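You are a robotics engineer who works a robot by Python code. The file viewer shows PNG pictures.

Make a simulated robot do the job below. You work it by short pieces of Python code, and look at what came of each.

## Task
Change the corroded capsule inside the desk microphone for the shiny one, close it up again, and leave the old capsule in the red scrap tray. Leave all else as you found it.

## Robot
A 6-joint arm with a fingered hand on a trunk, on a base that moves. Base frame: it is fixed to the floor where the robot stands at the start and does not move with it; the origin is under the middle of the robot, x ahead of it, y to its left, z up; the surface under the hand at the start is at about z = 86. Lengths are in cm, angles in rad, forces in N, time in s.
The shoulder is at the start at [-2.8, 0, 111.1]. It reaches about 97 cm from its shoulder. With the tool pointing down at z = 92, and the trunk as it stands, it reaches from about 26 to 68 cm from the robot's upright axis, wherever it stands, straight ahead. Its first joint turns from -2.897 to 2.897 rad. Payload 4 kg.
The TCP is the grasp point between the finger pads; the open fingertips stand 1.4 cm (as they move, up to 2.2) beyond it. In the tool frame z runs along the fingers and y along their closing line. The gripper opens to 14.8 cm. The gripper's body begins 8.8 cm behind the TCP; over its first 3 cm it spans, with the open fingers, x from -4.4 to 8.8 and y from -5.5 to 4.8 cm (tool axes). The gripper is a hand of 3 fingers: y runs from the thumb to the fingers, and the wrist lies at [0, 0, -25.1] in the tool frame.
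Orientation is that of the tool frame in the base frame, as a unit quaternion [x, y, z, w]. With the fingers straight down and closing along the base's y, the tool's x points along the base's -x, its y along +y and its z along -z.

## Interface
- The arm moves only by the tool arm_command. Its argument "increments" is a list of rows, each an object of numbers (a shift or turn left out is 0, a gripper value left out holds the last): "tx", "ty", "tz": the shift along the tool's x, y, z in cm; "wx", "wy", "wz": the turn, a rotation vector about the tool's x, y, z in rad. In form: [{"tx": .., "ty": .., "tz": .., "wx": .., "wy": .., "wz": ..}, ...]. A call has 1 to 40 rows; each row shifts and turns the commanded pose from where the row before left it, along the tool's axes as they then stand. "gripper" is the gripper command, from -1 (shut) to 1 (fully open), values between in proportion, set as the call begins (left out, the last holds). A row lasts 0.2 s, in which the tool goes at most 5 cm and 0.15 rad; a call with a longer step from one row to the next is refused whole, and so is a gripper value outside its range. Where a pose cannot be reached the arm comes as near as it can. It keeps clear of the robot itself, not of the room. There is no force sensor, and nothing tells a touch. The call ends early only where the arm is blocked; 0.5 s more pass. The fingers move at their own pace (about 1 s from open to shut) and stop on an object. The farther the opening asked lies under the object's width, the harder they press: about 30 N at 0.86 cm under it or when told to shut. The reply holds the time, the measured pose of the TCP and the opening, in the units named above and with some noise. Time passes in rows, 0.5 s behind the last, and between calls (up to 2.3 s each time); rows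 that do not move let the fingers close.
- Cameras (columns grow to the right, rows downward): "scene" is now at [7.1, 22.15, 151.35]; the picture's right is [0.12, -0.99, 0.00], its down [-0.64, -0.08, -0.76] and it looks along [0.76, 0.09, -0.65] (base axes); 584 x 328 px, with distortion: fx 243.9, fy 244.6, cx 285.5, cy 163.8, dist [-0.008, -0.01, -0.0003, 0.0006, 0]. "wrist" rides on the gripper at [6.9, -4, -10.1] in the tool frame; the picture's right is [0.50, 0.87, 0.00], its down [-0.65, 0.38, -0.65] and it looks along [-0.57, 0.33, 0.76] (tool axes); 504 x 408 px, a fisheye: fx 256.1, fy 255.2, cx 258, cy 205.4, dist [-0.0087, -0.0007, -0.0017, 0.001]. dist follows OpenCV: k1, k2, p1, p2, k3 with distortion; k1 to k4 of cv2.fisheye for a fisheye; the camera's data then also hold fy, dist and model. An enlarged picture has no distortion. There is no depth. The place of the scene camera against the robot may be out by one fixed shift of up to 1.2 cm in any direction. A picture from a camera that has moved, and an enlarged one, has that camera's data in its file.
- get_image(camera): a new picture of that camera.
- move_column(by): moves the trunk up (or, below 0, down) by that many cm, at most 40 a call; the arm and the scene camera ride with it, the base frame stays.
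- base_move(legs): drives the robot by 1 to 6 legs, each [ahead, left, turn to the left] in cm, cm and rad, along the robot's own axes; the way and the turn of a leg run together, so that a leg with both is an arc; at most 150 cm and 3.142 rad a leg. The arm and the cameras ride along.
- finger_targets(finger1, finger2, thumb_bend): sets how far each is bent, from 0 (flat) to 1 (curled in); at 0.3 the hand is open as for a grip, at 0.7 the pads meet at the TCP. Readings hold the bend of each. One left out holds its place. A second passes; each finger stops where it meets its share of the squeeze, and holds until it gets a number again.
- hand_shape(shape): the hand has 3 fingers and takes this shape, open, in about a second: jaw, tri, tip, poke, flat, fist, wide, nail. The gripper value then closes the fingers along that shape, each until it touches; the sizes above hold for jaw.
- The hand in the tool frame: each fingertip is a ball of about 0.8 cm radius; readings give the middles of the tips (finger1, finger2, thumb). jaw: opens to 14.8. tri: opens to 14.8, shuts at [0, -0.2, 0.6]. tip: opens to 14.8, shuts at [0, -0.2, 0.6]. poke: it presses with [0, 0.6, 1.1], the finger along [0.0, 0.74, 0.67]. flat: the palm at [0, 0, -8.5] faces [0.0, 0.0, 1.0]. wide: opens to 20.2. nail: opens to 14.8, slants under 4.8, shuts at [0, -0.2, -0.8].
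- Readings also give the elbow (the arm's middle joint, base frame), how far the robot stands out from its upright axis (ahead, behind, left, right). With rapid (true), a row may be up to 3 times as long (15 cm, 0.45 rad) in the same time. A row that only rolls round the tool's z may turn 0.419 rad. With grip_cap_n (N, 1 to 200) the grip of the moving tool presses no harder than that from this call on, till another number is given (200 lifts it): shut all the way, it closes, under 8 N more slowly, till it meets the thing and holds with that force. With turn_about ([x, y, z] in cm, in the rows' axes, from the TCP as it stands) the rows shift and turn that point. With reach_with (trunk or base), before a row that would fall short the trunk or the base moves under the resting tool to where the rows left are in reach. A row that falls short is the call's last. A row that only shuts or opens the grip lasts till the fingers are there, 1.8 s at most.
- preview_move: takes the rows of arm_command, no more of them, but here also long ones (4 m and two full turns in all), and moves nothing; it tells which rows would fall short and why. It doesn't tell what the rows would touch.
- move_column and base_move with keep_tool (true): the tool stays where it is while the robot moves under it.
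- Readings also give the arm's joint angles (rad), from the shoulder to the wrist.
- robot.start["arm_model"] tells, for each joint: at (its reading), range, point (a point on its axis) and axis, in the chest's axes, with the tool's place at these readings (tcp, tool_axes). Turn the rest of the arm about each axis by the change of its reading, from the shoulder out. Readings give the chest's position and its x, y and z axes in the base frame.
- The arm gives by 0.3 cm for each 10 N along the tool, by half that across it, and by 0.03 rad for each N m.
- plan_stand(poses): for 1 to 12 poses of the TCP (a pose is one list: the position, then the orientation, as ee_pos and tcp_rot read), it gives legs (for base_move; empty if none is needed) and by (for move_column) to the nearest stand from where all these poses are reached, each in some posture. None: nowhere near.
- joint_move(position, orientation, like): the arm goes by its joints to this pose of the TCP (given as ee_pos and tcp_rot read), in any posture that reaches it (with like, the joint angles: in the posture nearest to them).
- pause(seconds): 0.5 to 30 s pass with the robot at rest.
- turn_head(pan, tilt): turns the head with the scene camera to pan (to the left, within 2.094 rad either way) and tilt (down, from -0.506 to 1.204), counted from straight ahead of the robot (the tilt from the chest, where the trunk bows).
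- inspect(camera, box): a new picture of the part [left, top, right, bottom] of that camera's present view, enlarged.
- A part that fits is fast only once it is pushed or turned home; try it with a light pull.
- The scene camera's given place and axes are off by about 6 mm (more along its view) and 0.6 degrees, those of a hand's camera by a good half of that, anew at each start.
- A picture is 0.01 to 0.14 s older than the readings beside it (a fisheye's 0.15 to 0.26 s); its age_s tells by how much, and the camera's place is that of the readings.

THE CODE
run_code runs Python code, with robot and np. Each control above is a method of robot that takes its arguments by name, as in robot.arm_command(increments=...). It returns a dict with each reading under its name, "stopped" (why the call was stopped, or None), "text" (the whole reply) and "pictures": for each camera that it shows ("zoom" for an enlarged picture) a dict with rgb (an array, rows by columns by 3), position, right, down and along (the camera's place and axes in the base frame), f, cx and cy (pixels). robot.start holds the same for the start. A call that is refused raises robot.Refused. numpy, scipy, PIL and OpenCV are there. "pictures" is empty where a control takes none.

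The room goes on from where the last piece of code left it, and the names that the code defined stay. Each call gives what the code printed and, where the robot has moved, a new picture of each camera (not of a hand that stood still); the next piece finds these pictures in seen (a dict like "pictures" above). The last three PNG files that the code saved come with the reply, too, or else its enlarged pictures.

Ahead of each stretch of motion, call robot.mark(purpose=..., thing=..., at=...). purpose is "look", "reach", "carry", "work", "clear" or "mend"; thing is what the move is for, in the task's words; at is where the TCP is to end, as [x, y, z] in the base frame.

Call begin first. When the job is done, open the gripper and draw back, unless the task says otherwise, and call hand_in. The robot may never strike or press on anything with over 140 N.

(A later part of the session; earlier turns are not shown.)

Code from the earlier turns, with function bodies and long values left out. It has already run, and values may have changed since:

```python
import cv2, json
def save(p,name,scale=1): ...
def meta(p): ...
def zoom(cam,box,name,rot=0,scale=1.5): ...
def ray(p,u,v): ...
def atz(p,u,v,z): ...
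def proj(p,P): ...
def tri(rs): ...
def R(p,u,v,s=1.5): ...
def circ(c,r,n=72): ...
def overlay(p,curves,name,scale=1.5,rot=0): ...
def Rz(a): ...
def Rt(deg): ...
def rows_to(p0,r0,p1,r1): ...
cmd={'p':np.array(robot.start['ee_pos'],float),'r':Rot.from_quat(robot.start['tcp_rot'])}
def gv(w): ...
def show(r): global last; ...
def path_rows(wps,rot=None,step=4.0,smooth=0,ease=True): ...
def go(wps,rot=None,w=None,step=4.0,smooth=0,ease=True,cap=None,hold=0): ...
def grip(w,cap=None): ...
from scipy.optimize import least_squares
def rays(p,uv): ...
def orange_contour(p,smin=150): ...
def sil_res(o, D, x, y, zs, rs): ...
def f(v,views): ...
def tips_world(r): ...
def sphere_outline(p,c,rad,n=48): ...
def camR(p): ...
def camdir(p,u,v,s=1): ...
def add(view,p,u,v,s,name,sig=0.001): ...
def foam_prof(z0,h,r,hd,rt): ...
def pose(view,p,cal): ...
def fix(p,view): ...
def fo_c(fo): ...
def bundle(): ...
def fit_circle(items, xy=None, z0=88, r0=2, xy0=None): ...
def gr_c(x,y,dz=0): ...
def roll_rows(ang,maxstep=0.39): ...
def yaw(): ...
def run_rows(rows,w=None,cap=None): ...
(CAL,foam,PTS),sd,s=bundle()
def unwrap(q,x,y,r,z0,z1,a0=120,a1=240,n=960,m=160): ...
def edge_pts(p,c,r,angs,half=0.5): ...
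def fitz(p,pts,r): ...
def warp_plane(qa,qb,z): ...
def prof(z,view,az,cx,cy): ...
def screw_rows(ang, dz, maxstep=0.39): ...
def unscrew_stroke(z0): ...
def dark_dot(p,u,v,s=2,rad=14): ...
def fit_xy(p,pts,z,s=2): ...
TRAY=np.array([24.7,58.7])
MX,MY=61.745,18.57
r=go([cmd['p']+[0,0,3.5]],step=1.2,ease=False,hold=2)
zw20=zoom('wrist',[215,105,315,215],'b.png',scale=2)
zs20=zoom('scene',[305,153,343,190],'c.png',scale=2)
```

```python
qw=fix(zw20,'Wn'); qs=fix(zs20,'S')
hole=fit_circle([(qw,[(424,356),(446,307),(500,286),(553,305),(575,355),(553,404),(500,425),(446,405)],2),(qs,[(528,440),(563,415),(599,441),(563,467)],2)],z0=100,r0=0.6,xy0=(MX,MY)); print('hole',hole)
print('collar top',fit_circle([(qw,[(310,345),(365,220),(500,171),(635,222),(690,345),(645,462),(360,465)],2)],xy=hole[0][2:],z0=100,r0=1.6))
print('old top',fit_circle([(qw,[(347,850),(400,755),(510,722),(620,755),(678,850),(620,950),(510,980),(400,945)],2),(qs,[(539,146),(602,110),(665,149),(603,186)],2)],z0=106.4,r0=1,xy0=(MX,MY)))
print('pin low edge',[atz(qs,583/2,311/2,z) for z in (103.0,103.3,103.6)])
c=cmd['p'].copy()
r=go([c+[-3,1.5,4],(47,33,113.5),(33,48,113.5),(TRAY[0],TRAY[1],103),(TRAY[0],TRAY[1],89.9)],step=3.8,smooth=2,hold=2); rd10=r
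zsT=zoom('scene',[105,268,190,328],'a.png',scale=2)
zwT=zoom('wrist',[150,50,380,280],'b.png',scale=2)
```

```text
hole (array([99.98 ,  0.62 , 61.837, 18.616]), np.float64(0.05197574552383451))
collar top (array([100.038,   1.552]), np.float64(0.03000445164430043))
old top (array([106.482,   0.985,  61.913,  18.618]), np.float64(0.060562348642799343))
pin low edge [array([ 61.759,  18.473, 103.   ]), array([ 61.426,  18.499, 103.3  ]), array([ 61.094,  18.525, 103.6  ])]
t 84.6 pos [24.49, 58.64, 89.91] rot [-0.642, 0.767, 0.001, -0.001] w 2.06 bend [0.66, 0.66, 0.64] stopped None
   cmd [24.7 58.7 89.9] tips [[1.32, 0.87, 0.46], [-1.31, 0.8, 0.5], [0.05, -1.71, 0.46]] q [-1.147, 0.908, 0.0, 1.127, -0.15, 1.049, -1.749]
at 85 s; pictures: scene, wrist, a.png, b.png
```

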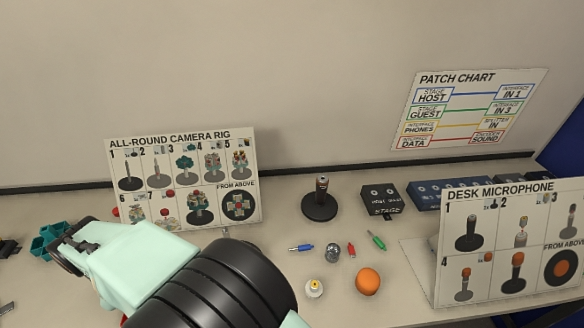

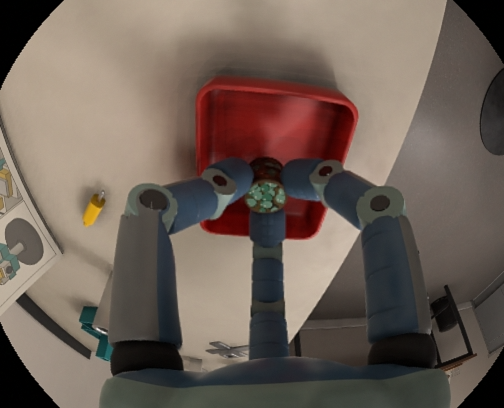

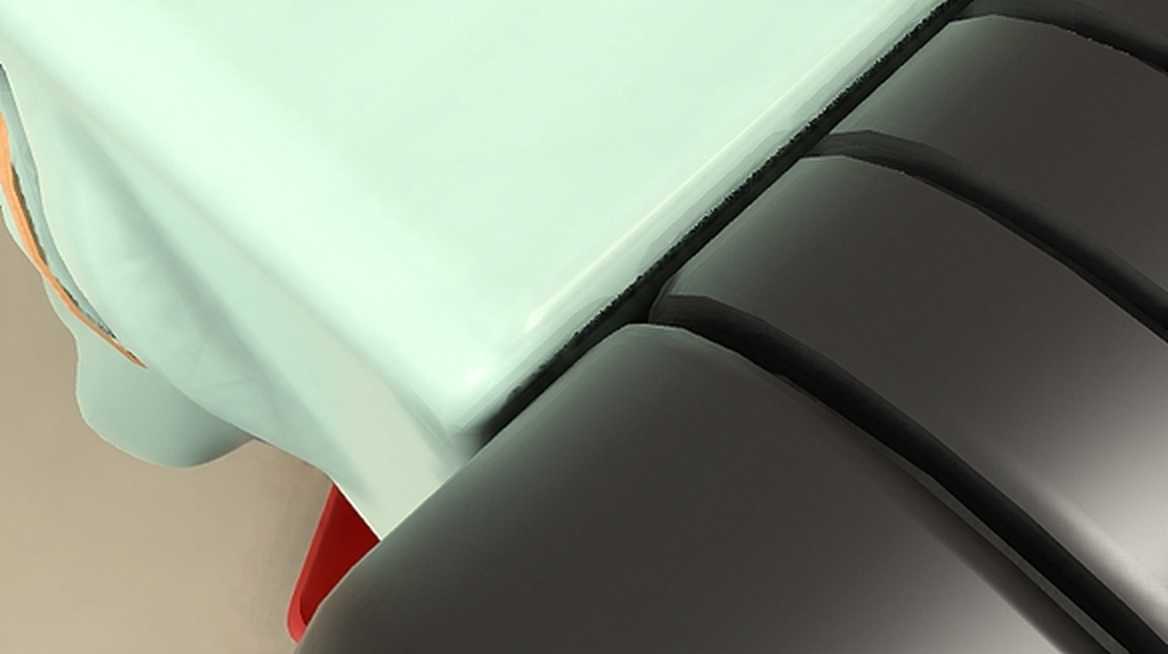

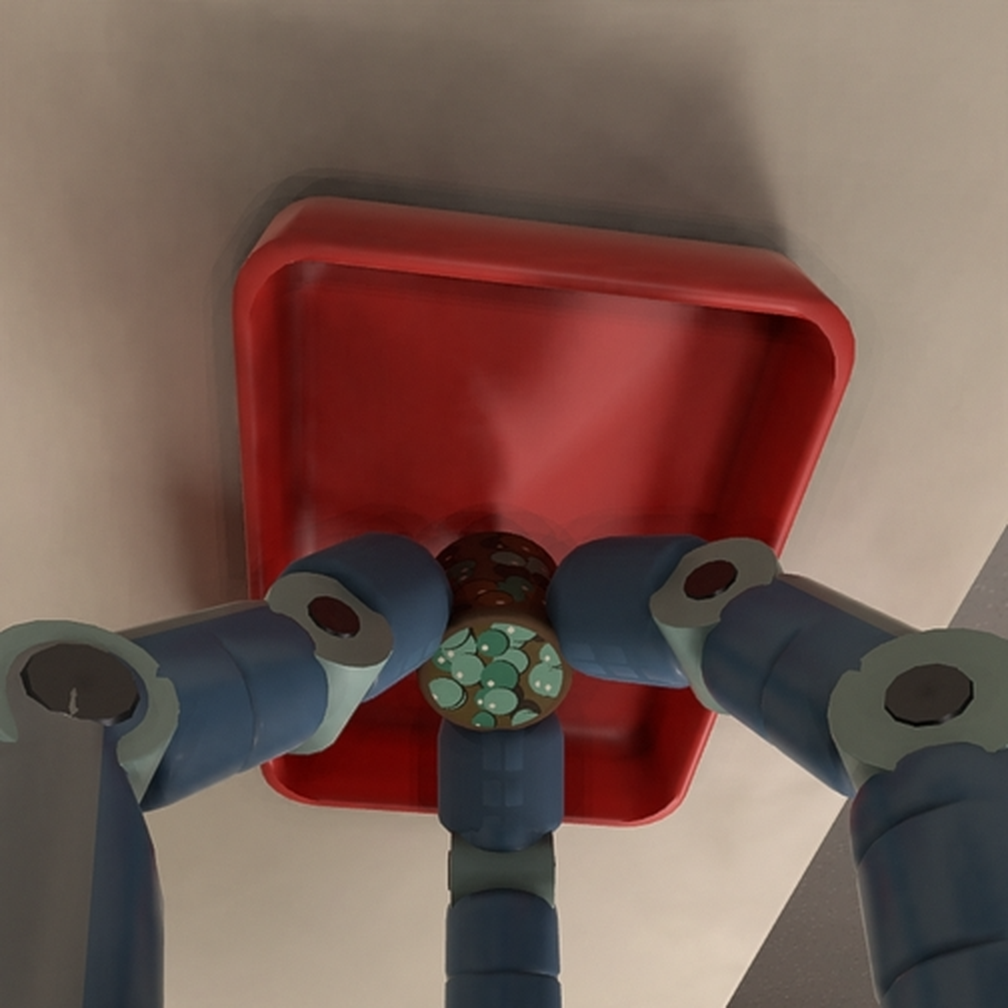

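```python
r=go([cmd['p']+[0,0,-0.33]])
robot.mark(purpose='clear',thing='corroded capsule',at=[TRAY[0],TRAY[1],96])
r=grip(4.4)
NC=PTS['newcap']; print(NC)
robot.mark(purpose='reach',thing='shiny capsule',at=[NC[0],NC[1],89.5])
r=go([(TRAY[0],TRAY[1],98.5),(24.5,44,100),(27,28,99),(NC[0],NC[1],97),(NC[0],NC[1],89.5)],step=4.0,smooth=2,hold=2); rd11=r
zsT2=zoom('scene',[105,268,190,328],'a.png',scale=2)
zw21=zoom('wrist',[195,100,335,240],'b.png',scale=2)
zs21=zoom('scene',[285,265,345,310],'c.png',scale=2)
```

```text
t 85.1 pos [24.6, 58.84, 89.69] rot [-0.642, 0.767, 0.001, -0.001] w 2.07 bend [0.66, 0.66, 0.64] stopped None
   cmd [24.7  58.7  89.57] tips [[1.32, 0.87, 0.46], [-1.31, 0.8, 0.5], [0.05, -1.71, 0.46]] q [-1.145, 0.913, 0.0, 1.126, -0.15, 1.045, -1.751]
t 86.6 pos [24.6, 58.83, 89.72] rot [-0.642, 0.767, 0.001, -0.001] w 4.37 bend [0.58, 0.58, 0.58] stopped None
   cmd [24.7  58.7  89.57] tips [[2.61, 1.5, 0.66], [-2.57, 1.54, 0.67], [0.03, -3.0, 0.59]] q [-1.145, 0.913, 0.0, 1.126, -0.15, 1.045, -1.751]
[34.539 19.239 89.894]
t 90.3 pos [34.29, 19.38, 89.66] rot [-0.643, 0.766, 0.001, -0.001] w 4.37 bend [0.58, 0.58, 0.58] stopped None
   cmd [34.539 19.239 89.5  ] tips [[2.61, 1.5, 0.66], [-2.57, 1.54, 0.67], [0.03, -3.0, 0.59]] q [-0.49, 0.358, 0.0, 2.114, -0.126, 0.546, -2.374]
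at 90 s; pictures: scene, wrist, a.png, b.png, c.png
```

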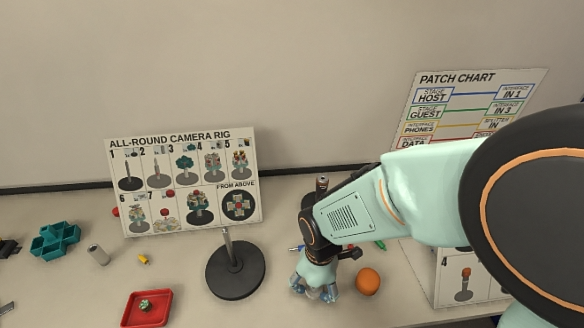

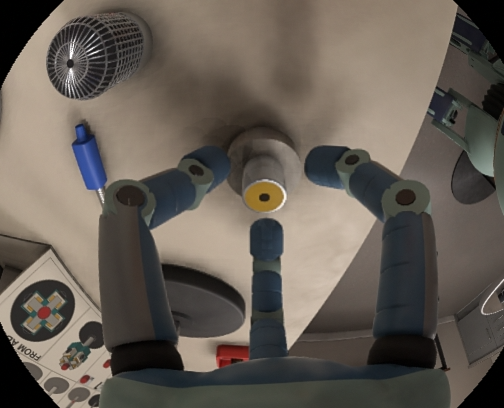

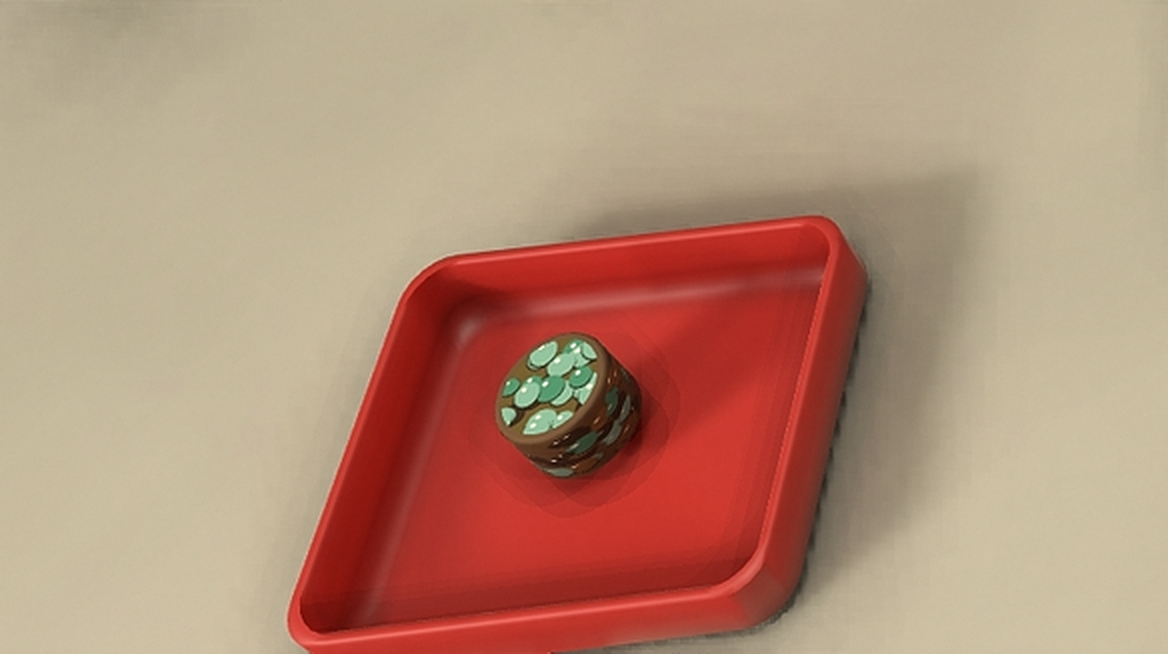

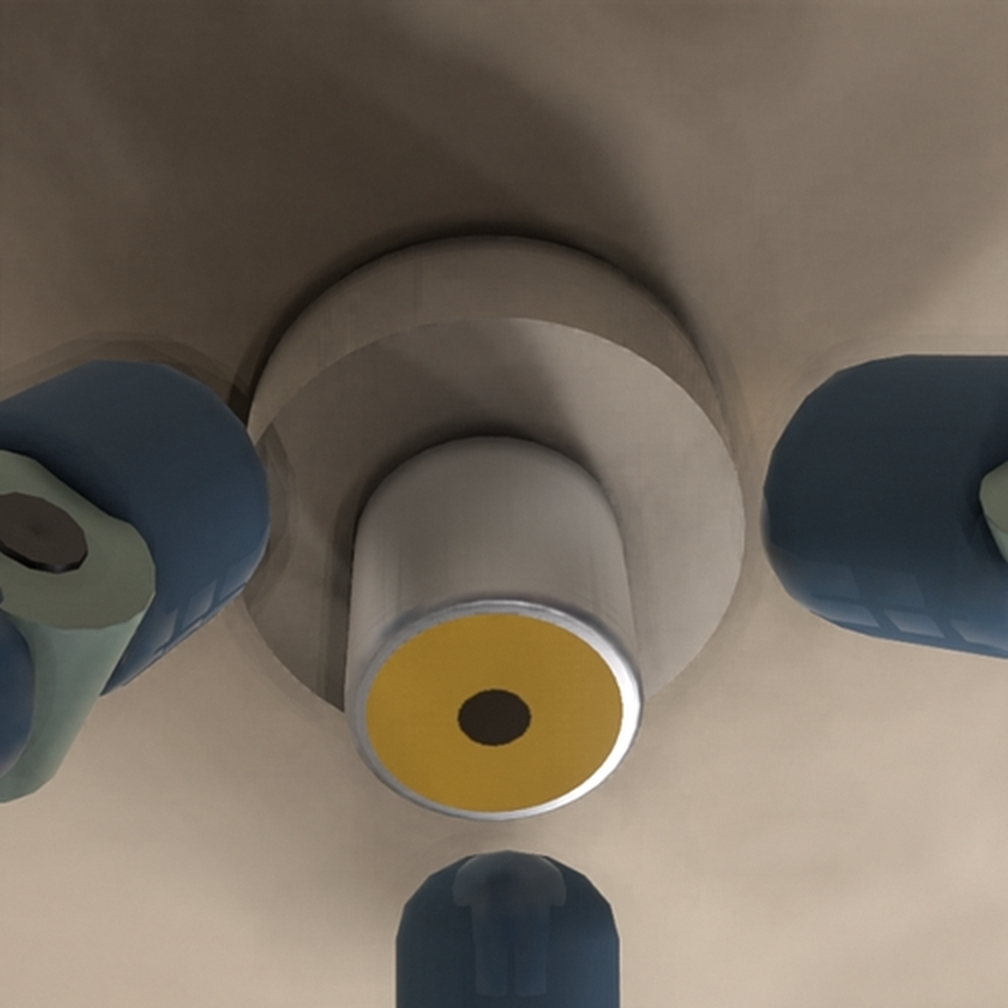

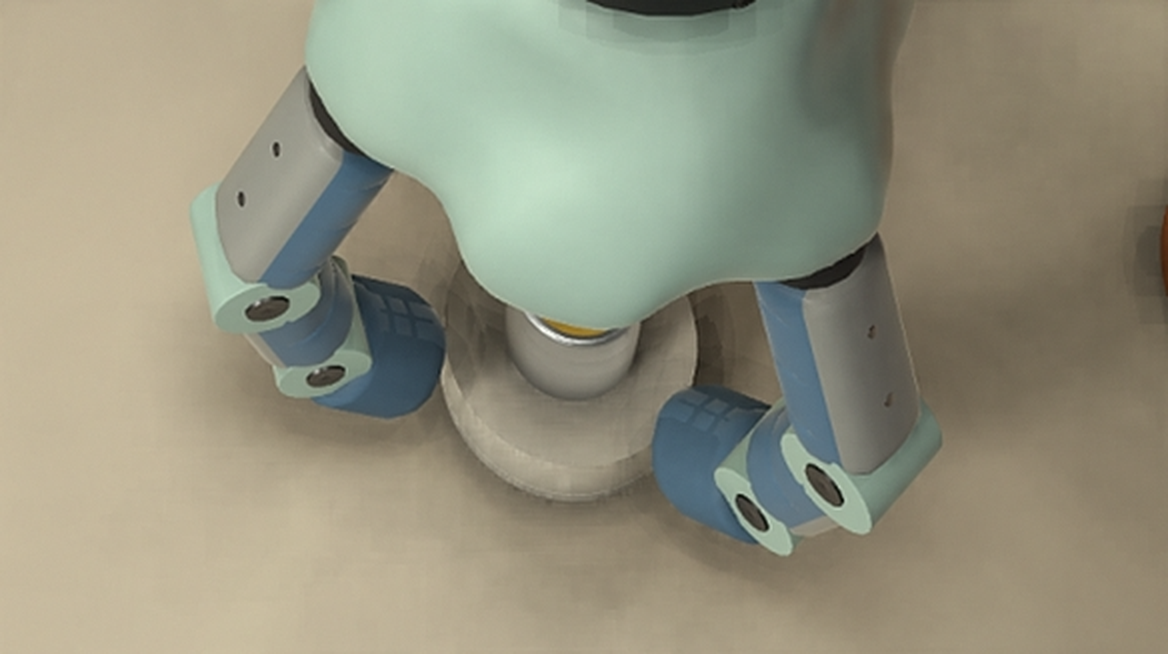

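```python
def yellow_fit(p):
    hsv=cv2.cvtColor(np.asarray(p['rgb']).astype(np.uint8),cv2.COLOR_RGB2HSV)
    m=((hsv[...,0]>15)&(hsv[...,0]<32)&(hsv[...,1]>130)&(hsv[...,2]>60)).astype(np.uint8)
    cs,_=cv2.findContours(m,cv2.RETR_EXTERNAL,cv2.CHAIN_APPROX_NONE)
    c=max(cs,key=cv2.contourArea)[:,0,:].astype(float); ctr=c.mean(0); d=c-ctr
    return c+0.5*d/np.linalg.norm(d,axis=1)[:,None]
qw=fix(zw21,'Wn')
P1=atz(qw,494.5/2-.25,717/2-.25,NC[2]); P2,sd_=fitz(qw,yellow_fit(zw21)[::4],0.993)
print(P1,P2,sd_,'hand',rd11['ee_pos'])
d=(P1+P2)/2-np.array(rd11['ee_pos']); print(d)
```

```text
[34.416 19.263 89.894] [37.962 12.609 99.785] 6.900430094690659e-11 hand [34.29, 19.38, 89.66]
[ 1.899 -3.444  5.18 ]
at 90 s; pictures: none, as the robot has not moved
```

```python
r=go([cmd['p']+[0.15,-0.12,-0.15]],w=0,cap=15,hold=8); rg_new=r
zw22=zoom('wrist',[205,120,325,240],'a.png',scale=2)
robot.mark(purpose='carry',thing='shiny capsule',at=[MX,MY,101.8])
r=go([cmd['p']+[0,0,2.0]],step=0.7,ease=False,hold=2)
zw23=zoom('wrist',[205,100,325,220],'b.png',scale=2)
zs23=zoom('scene',[285,265,345,310],'c.png',scale=2)
```

```text
t 92.2 pos [34.56, 19.29, 89.4] rot [-0.642, 0.767, 0.001, -0.001] w 1.62 bend [0.65, 0.65, 0.67] stopped None
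   cmd [34.689 19.119 89.35 ] tips [[1.5, 0.83, 0.41], [-1.55, 0.9, 0.56], [0.03, -1.43, 0.63]] q [-0.483, 0.365, 0.0, 2.112, -0.127, 0.541, -2.377]
t 93.3 pos [34.69, 19.24, 91.58] rot [-0.642, 0.767, 0.001, -0.001] w 1.62 bend [0.65, 0.65, 0.67] stopped None
   cmd [34.689 19.119 91.35 ] tips [[1.5, 0.83, 0.41], [-1.55, 0.9, 0.56], [0.03, -1.43, 0.63]] q [-0.485, 0.321, 0.0, 2.098, -0.115, 0.597, -2.389]
at 93 s; pictures: scene, wrist, a.png, b.png, c.png
```

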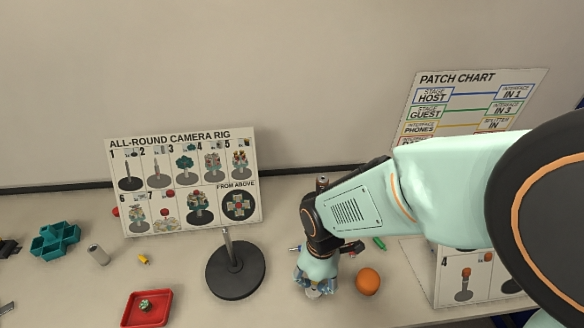

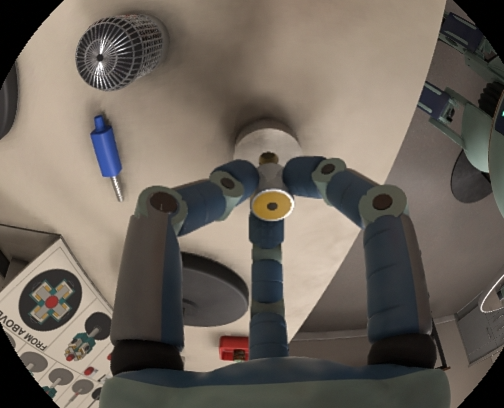

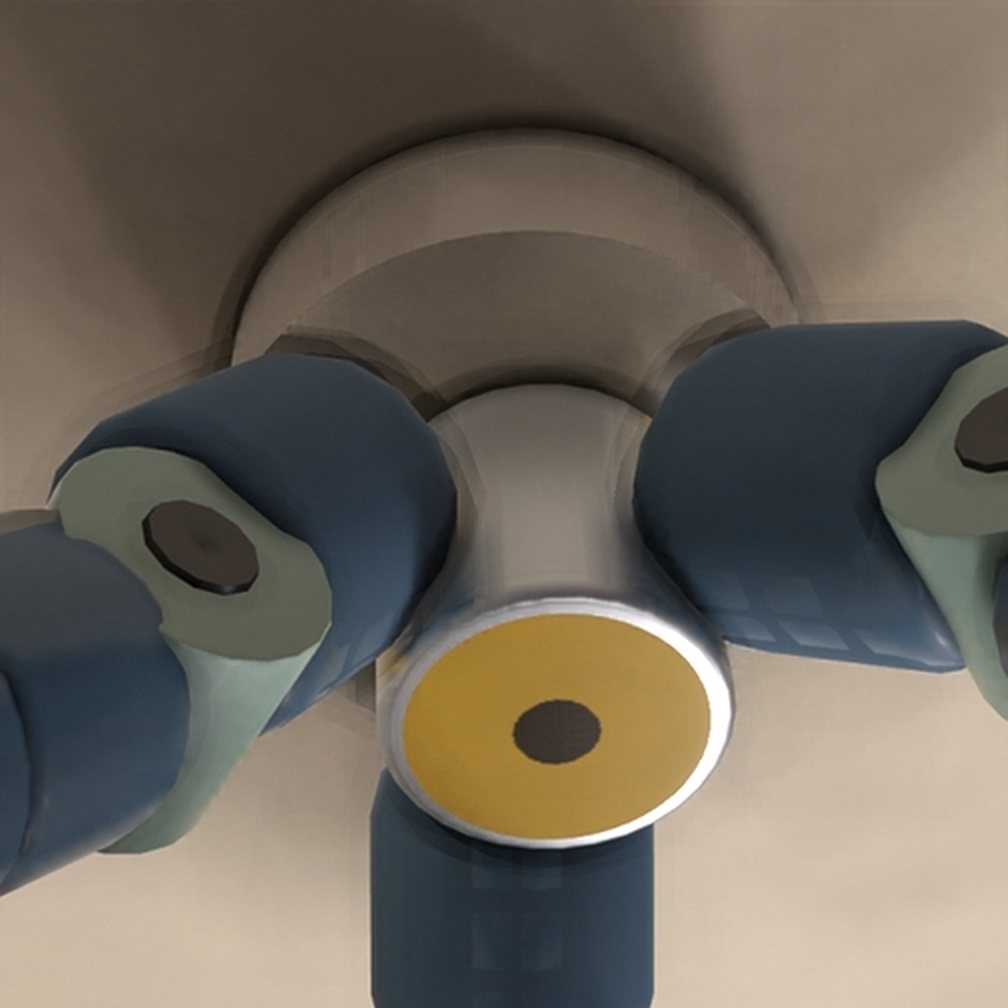

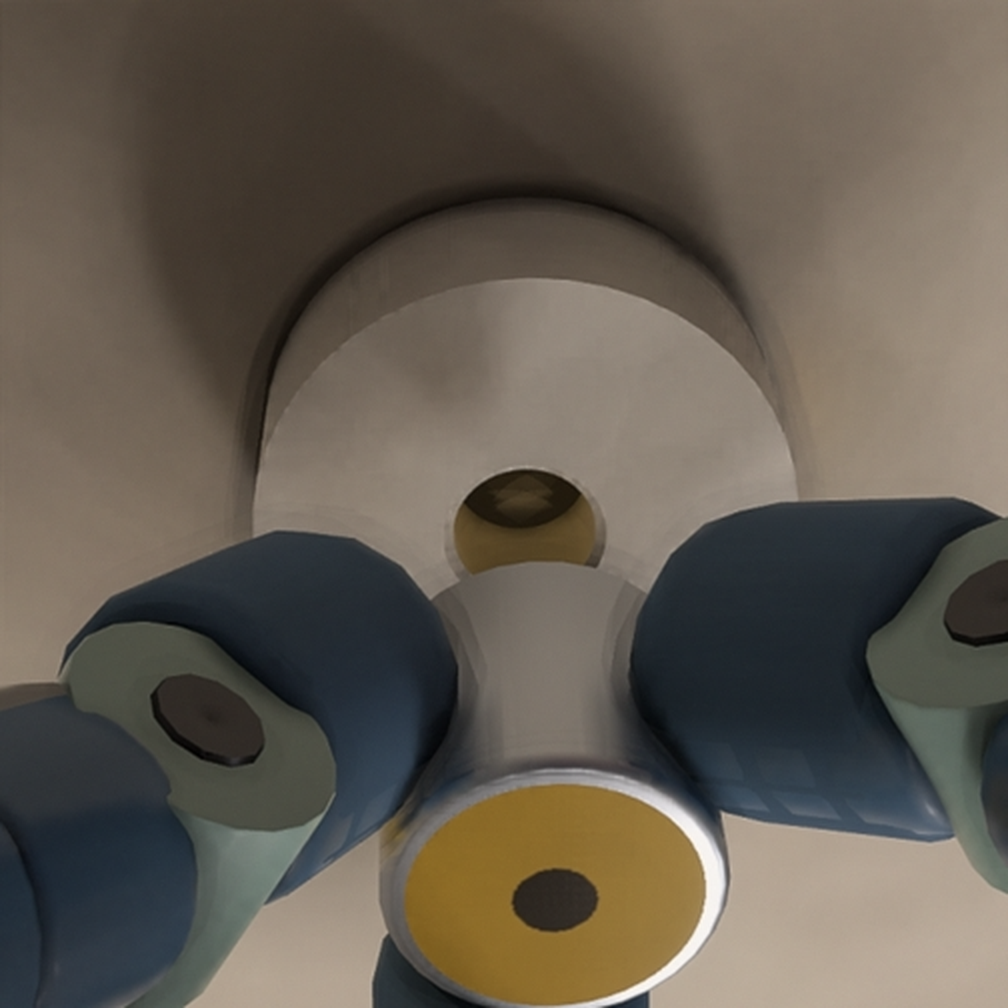

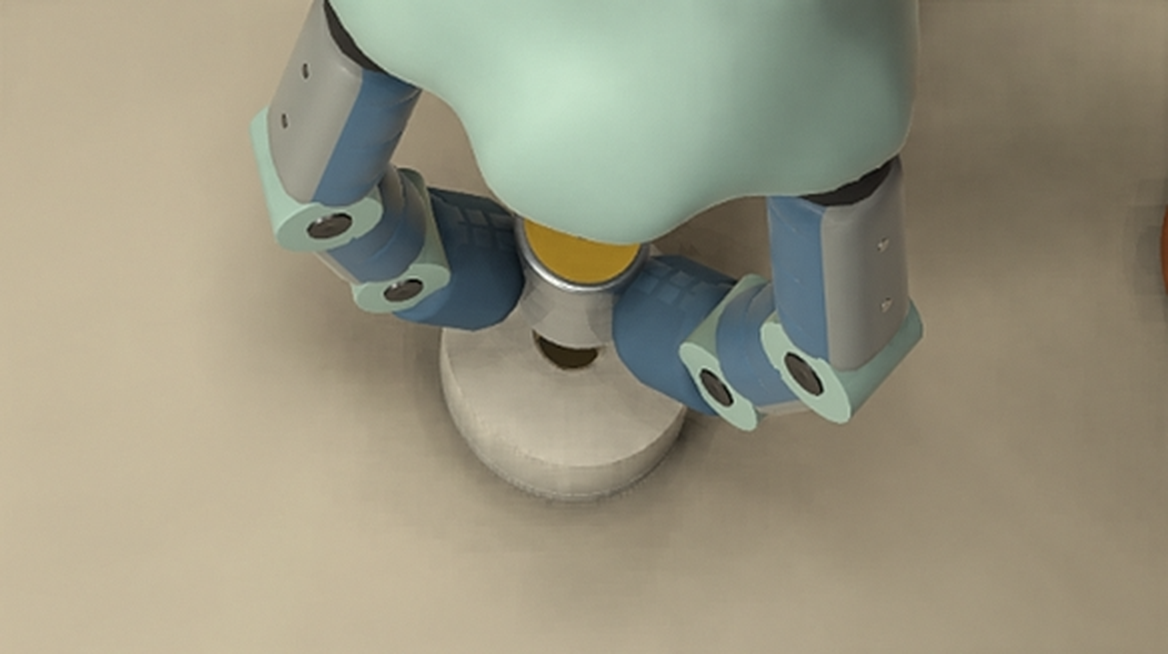

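```python
c=cmd['p'].copy()
r=go([c+[0,0,6],(48,19,106.5),(MX+0.3,MY,108),(MX+0.3,MY,103.9)],step=3.4,smooth=2,hold=2); rd12=r
zw24=zoom('wrist',[215,120,325,230],'a.png',scale=2)
zs24=zoom('scene',[307,160,341,188],'b.png',scale=2)
```

```text
t 96.6 pos [62.09, 18.33, 103.79] rot [-0.642, 0.767, 0.001, -0.001] w 1.61 bend [0.65, 0.65, 0.67] stopped None
   cmd [ 62.045  18.57  103.9  ] tips [[1.54, 0.77, 0.47], [-1.44, 0.91, 0.41], [0.03, -1.43, 0.63]] q [-0.288, 0.813, 0.0, 0.747, -0.038, 1.443, -2.676]
at 97 s; pictures: scene, wrist, a.png, b.png
```

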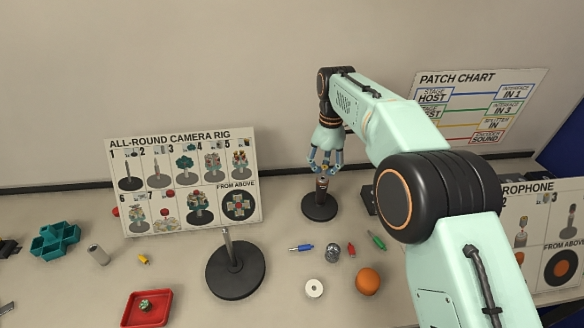

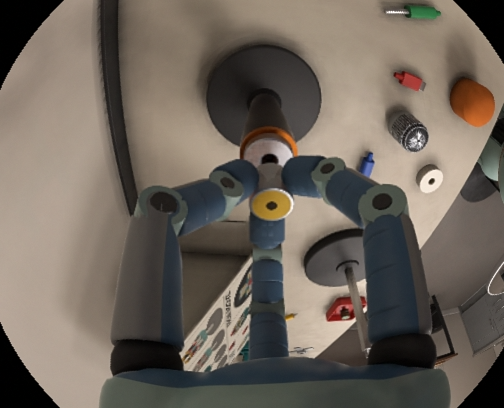

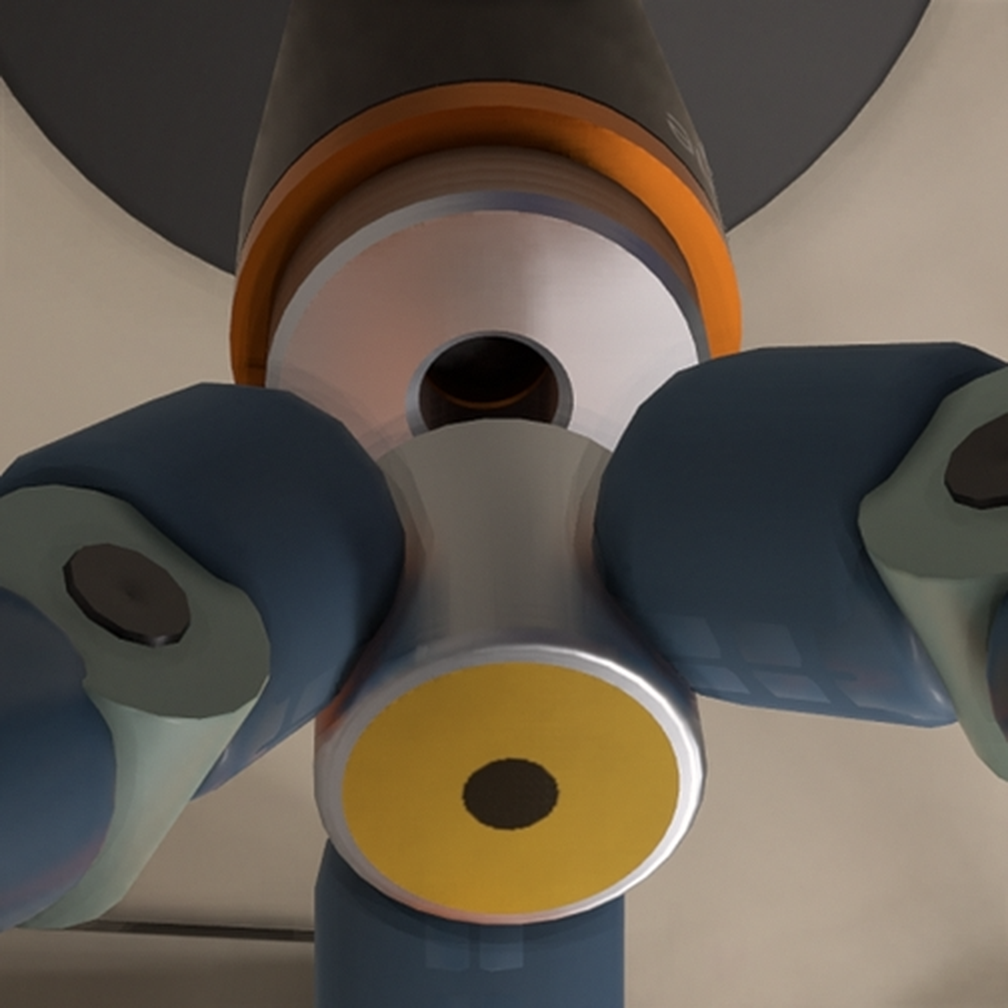

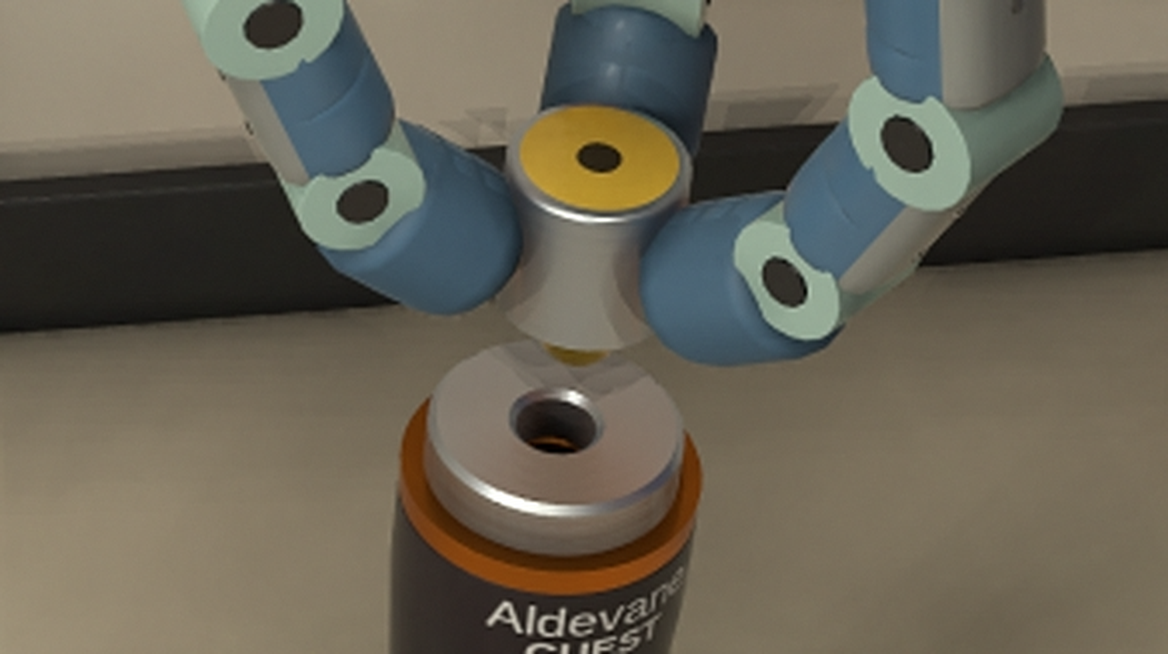

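```python
def ycont(p,seed,s=2,smin=120):
    hsv=cv2.cvtColor(np.asarray(p['rgb']).astype(np.uint8),cv2.COLOR_RGB2HSV)
    m=((hsv[...,0]>16)&(hsv[...,0]<32)&(hsv[...,1]>smin)&(hsv[...,2]>60)).astype(np.uint8)
    cs,_=cv2.findContours(m,cv2.RETR_EXTERNAL,cv2.CHAIN_APPROX_NONE)
    c=[c for c in cs if cv2.pointPolygonTest(c,(seed[0]/s,seed[1]/s),False)>0][0][:,0,:].astype(float)
    d=c-c.mean(0); return (c+0.5*d/np.linalg.norm(d,axis=1)[:,None])
def px(pts,s=2): return (np.array(pts,float)+.5)/s-.5
def circ_res(p,uv,c,n,r):
    D=rays(p,uv); o=np.array(p['position']); t=((c-o)@n)/(D@n)
    return np.linalg.norm(o+D*t[:,None]-c,axis=1)-r
def axis_of(a,b): n=np.array([a,b,1.]); return n/np.linalg.norm(n)
qw=fix(zw24,'Wn'); qs=fix(zs24,'S'); UP=np.array([0,0,1.])
hw=px([(406,402),(430,352),(490,330),(548,350),(573,400),(412,432)]); hs=px([(510,421),(525,396),(557,387),(590,399),(603,424),(588,447),(555,455),(522,444)])
cw=px([(279,370),(340,265),(410,223),(490,210),(570,222),(640,265),(697,355)])
def Fh(x):
    c=np.array([x[0],x[1],100.0]); q=dict(qw); q['position']=qw['position']+x[2:5]
    return np.r_[circ_res(q,hw,c,UP,0.615),circ_res(q,cw,c,UP,1.55),circ_res(qs,hs,c,UP,0.615),x[2:5]*0.05]
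sh=least_squares(Fh,[MX,MY,0,0,0]); print('hole, wrist shift',sh.x,np.std(sh.fun)); HOLE=np.array([*sh.x[:2],100.0])
qw['position']=qw['position']+sh.x[2:5]
yw=ycont(zw24,(510,794))[::12]; ys=ycont(zs24,(600,157))[::6]
bw=px([(380,458),(440,428),(500,419),(560,428),(612,453)]); bs=px([(505,316),(540,340),(585,349),(620,347),(652,332)]); ps=px([(546,348),(560,361),(578,366),(597,362),(607,354)])
def Fc(x):
    n=axis_of(x[3],x[4]); c=x[:3]
    return np.r_[circ_res(qw,yw,c,n,x[5])*0.5,circ_res(qs,ys,c,n,x[5])*0.5,circ_res(qw,bw,c-x[6]*n,n,1.14),circ_res(qs,bs,c-x[6]*n,n,1.14),circ_res(qs,ps,c-x[7]*n,n,0.44),(x[6]-2.15)*0.5]
sc=least_squares(Fc,[MX,MY,104.3,0,0,0.99,2.15,3.15]); print(sc.x,np.std(sc.fun))
n=axis_of(*sc.x[3:5]); pin=sc.x[:3]-sc.x[7]*n; print('tilt deg',np.degrees(sc.x[3:5]),'pin',pin,'hole-pin',HOLE-pin)
print('dot',tri([R(qw,510.5,794,2),R(qs,599,157,2)]))
```

```text
hole, wrist shift [61.759 18.545 -0.005 -0.11   0.124] 0.014043617798608823
[ 61.84   18.441 104.486  -0.005   0.008   0.973   2.203   3.145] 0.0066339603122245435
tilt deg [-0.292  0.481] pin [ 61.856  18.415 101.341] hole-pin [-0.097  0.131 -1.341]
dot (array([ 61.839,  18.435, 104.494]), [0.002494456963463786, 0.0024944569634853925])
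at 97 s; pictures: none, as the robot has not moved
```

```python
r=go([cmd['p']+[-0.1,0.13,-1.0]],step=0.5,ease=False,hold=2); rd13=r
zw25=zoom('wrist',[215,120,325,230],'a.png',scale=2)
zs25=zoom('scene',[307,160,341,188],'b.png',scale=2)
```

```text
t 97.7 pos [61.9, 18.7, 102.91] rot [-0.642, 0.767, 0.001, -0.001] w 1.61 bend [0.65, 0.65, 0.67] stopped None
   cmd [ 61.945  18.7   102.9  ] tips [[1.54, 0.77, 0.47], [-1.44, 0.91, 0.41], [0.03, -1.43, 0.63]] q [-0.293, 0.81, 0.0, 0.78, -0.04, 1.412, -2.669]
at 98 s; pictures: scene, wrist, a.png, b.png
```

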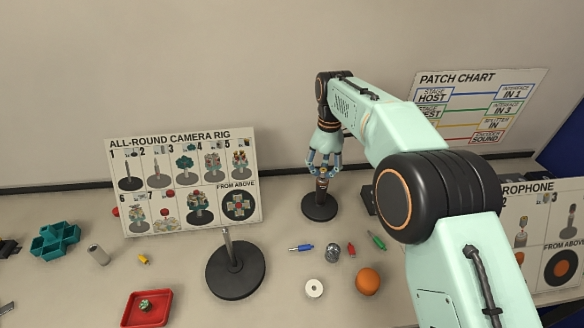

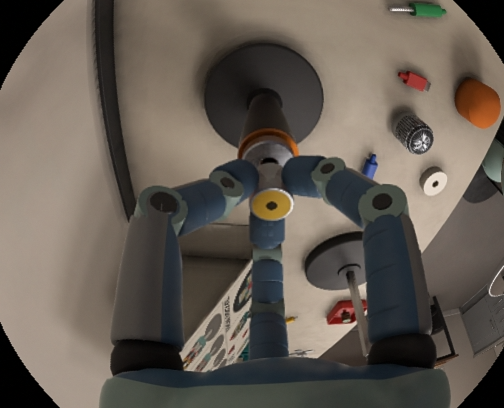

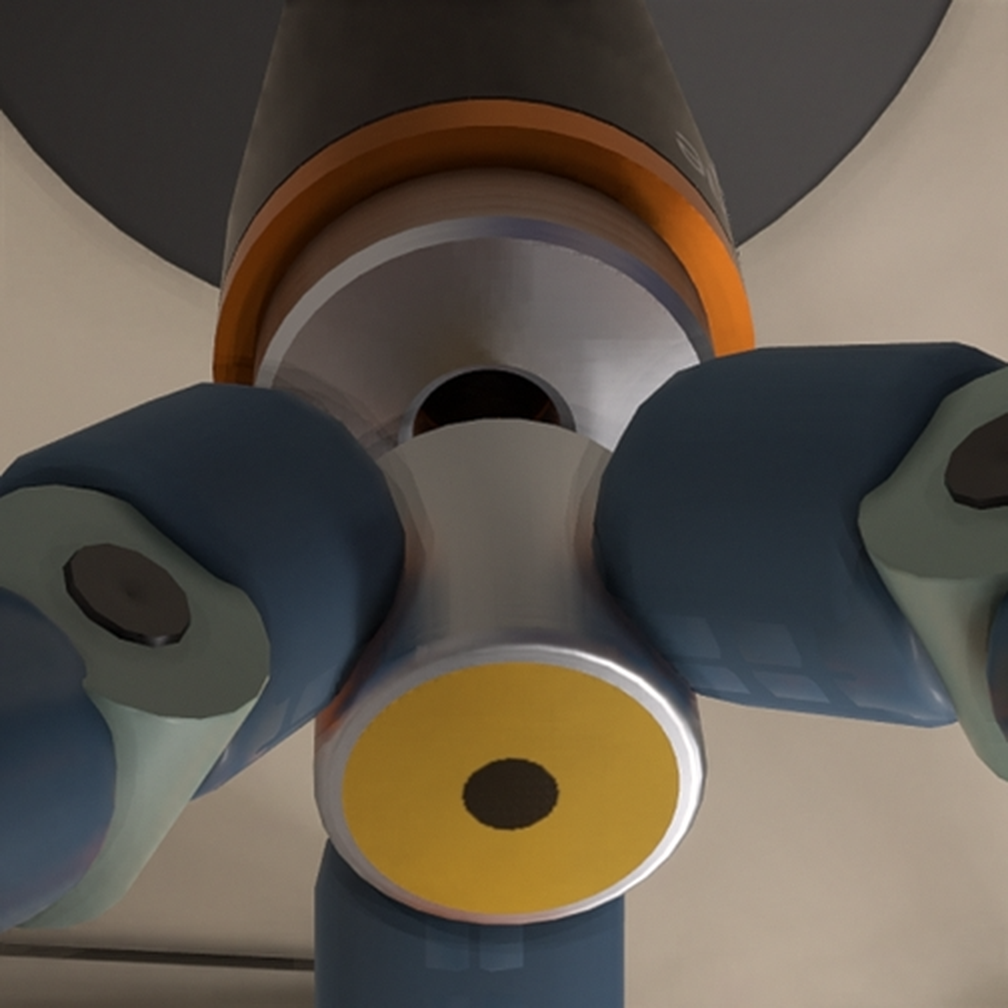

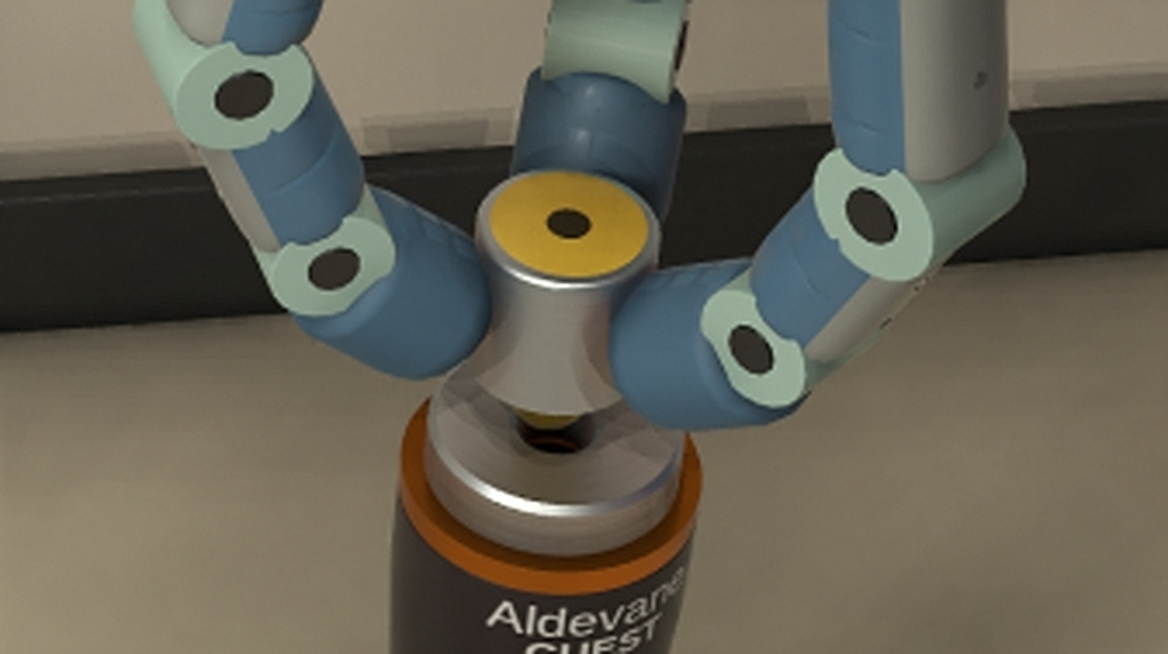

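```python
qw=fix(zw25,'Wn'); qs=fix(zs25,'S')
cw2=px([(268,385),(330,298),(405,251),(490,237),(575,250),(650,297),(700,362)]); hw2=px([(399,432),(428,386),(490,365),(550,384),(577,428)])
def Fw(x):
    q=dict(qw); q['position']=qw['position']+x
    dot=tri([R(q,510.5,794,2),R(qs,568.5,223.5,2)])
    return np.r_[circ_res(q,hw2,HOLE,UP,0.615),circ_res(q,cw2,HOLE,UP,1.55),dot[1][0]*6,x*0.05]
s_=least_squares(Fw,[0,0,0]); print(s_.x,np.std(s_.fun)); qw['position']=qw['position']+s_.x
dot,e=tri([R(qw,510.5,794,2),R(qs,568.5,223.5,2)]); pin=dot-3.145*n; print(dot,e,'hole-pin',HOLE-pin)
```

```text
[-0.101 -0.127  0.068] 0.009043151046976736
[ 61.683  18.716 103.483] [0.0005191296339056668, 0.0005191296339291475] hole-pin [ 0.06  -0.144 -0.338]
at 98 s; pictures: none, as the robot has not moved
```

```python
def ydot(p,seed):
    c=ycont(p,seed); (cx,cy),_,_=cv2.fitEllipse(c.astype(np.float32))
    g=np.asarray(p['rgb']).astype(float)[...,0]; r=int(0.45*np.min(np.linalg.norm(c-[cx,cy],axis=1)))+2
    x0,y0=int(cx),int(cy); sub=g[y0-r:y0+r+1,x0-r:x0+r+1]; m=sub<(sub.min()+np.percentile(sub,90))/2
    yy,xx=np.nonzero(m); return xx.mean()+x0-r,yy.mean()+y0-r
r=go([cmd['p']+[0.04,-0.12,-0.3]],hold=2); rd14=r
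zw26=zoom('wrist',[215,120,325,230],'a.png',scale=2)
zs26=zoom('scene',[307,160,341,188],'b.png',scale=2)
ds=ydot(zs26,(570,240)); print(np.array(ds)*2+.5)
print(tri([ray(fix(zw26,'Wn'),*ydot(zw26,(510,794))),ray(fix(zs26,'S'),*ds)]), atz(fix(zs26,'S'),*ds,103.18))
```

```text
t 98.4 pos [62.0, 18.42, 102.68] rot [-0.642, 0.767, 0.001, -0.001] w 1.61 bend [0.65, 0.65, 0.67] stopped None
   cmd [ 61.985  18.58  102.6  ] tips [[1.54, 0.77, 0.47], [-1.44, 0.91, 0.41], [0.03, -1.43, 0.63]] q [-0.29, 0.81, 0.0, 0.791, -0.038, 1.403, -2.672]
[583.143 241.359]
(array([ 61.683,  18.486, 103.18 ]), [0.027082115712940464, 0.027082115712931995]) [ 61.709  18.506 103.18 ]
at 98 s; pictures: scene, wrist, a.png, b.png
```

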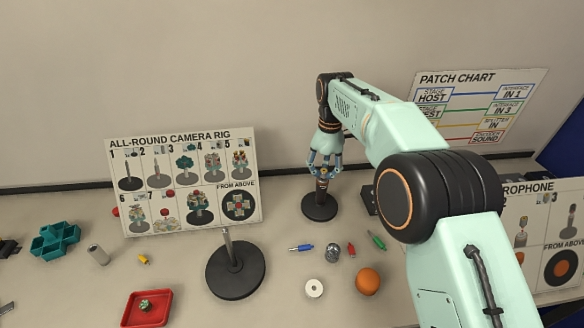

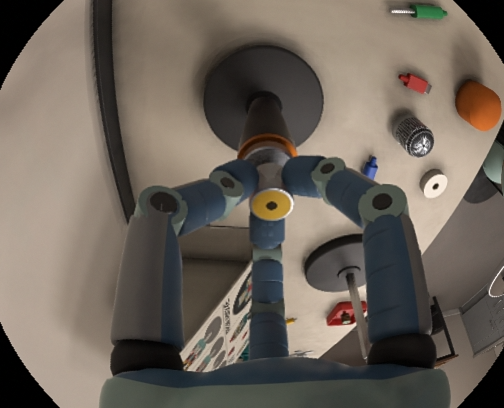

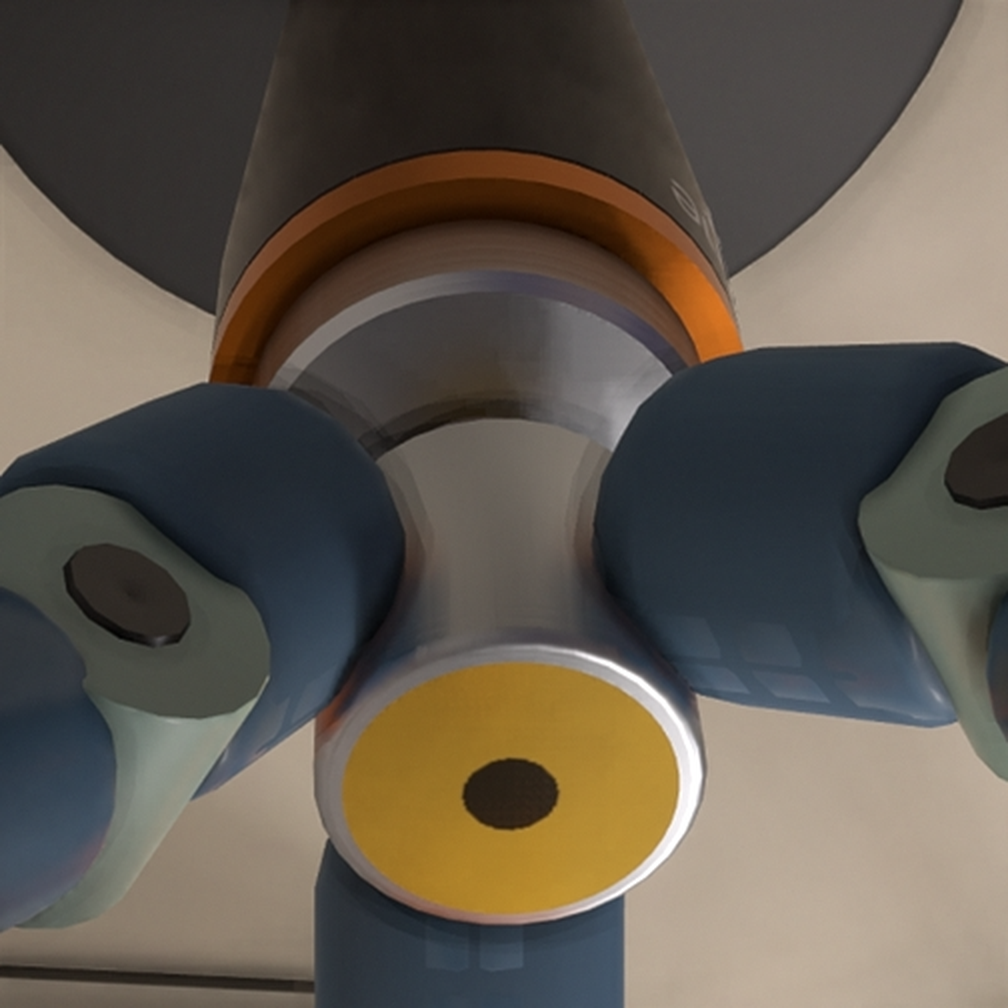

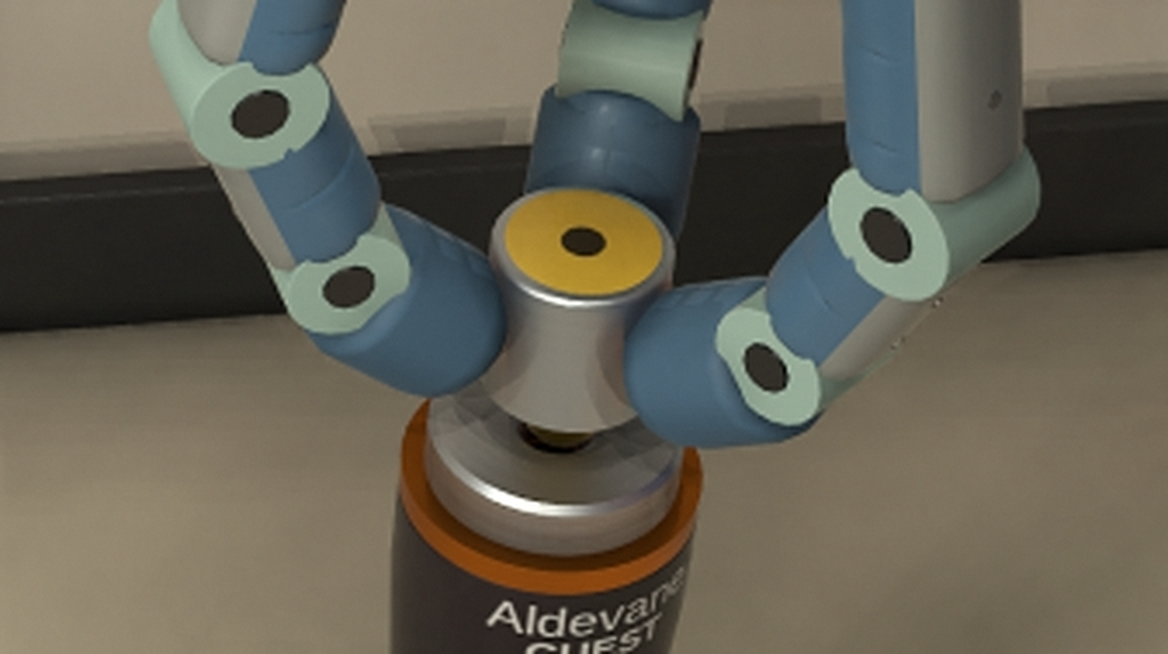

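```python
robot.mark(purpose='work',thing='shiny capsule',at=[MX+0.2,MY,101.7])
r=go([cmd['p']+[0.02,0.03,-1.3]],step=0.33,ease=False,hold=2); rd15=r
zw27=zoom('wrist',[215,120,325,230],'a.png',scale=2)
zs27=zoom('scene',[307,160,341,188],'b.png',scale=2)
ds=ydot(zs27,(570,300)); print(np.array(ds)*2+.5)
print(tri([ray(fix(zw27,'Wn'),*ydot(zw27,(510,794))),ray(fix(zs27,'S'),*ds)]), tri([ray(fix(zs27,'S'),*ds),(HOLE,UP)]))
```

```text
t 99.7 pos [61.96, 18.52, 101.65] rot [-0.642, 0.767, 0.002, 0.001] w 1.67 bend [0.66, 0.65, 0.67] stopped None
   cmd [ 62.005  18.61  101.3  ] tips [[1.54, 0.77, 0.47], [-1.51, 0.82, 0.53], [0.03, -1.43, 0.63]] q [-0.29, 0.81, 0.0, 0.819, -0.038, 1.372, -2.672]
[572.476 292.762]
(array([ 61.796,  18.579, 102.267]), [0.043444088603325035, 0.04344408860333771]) (array([ 61.759,  18.546, 102.263]), [0.001185306138770806, 0.0011853061387689487])
at 100 s; pictures: scene, wrist, a.png, b.png
```

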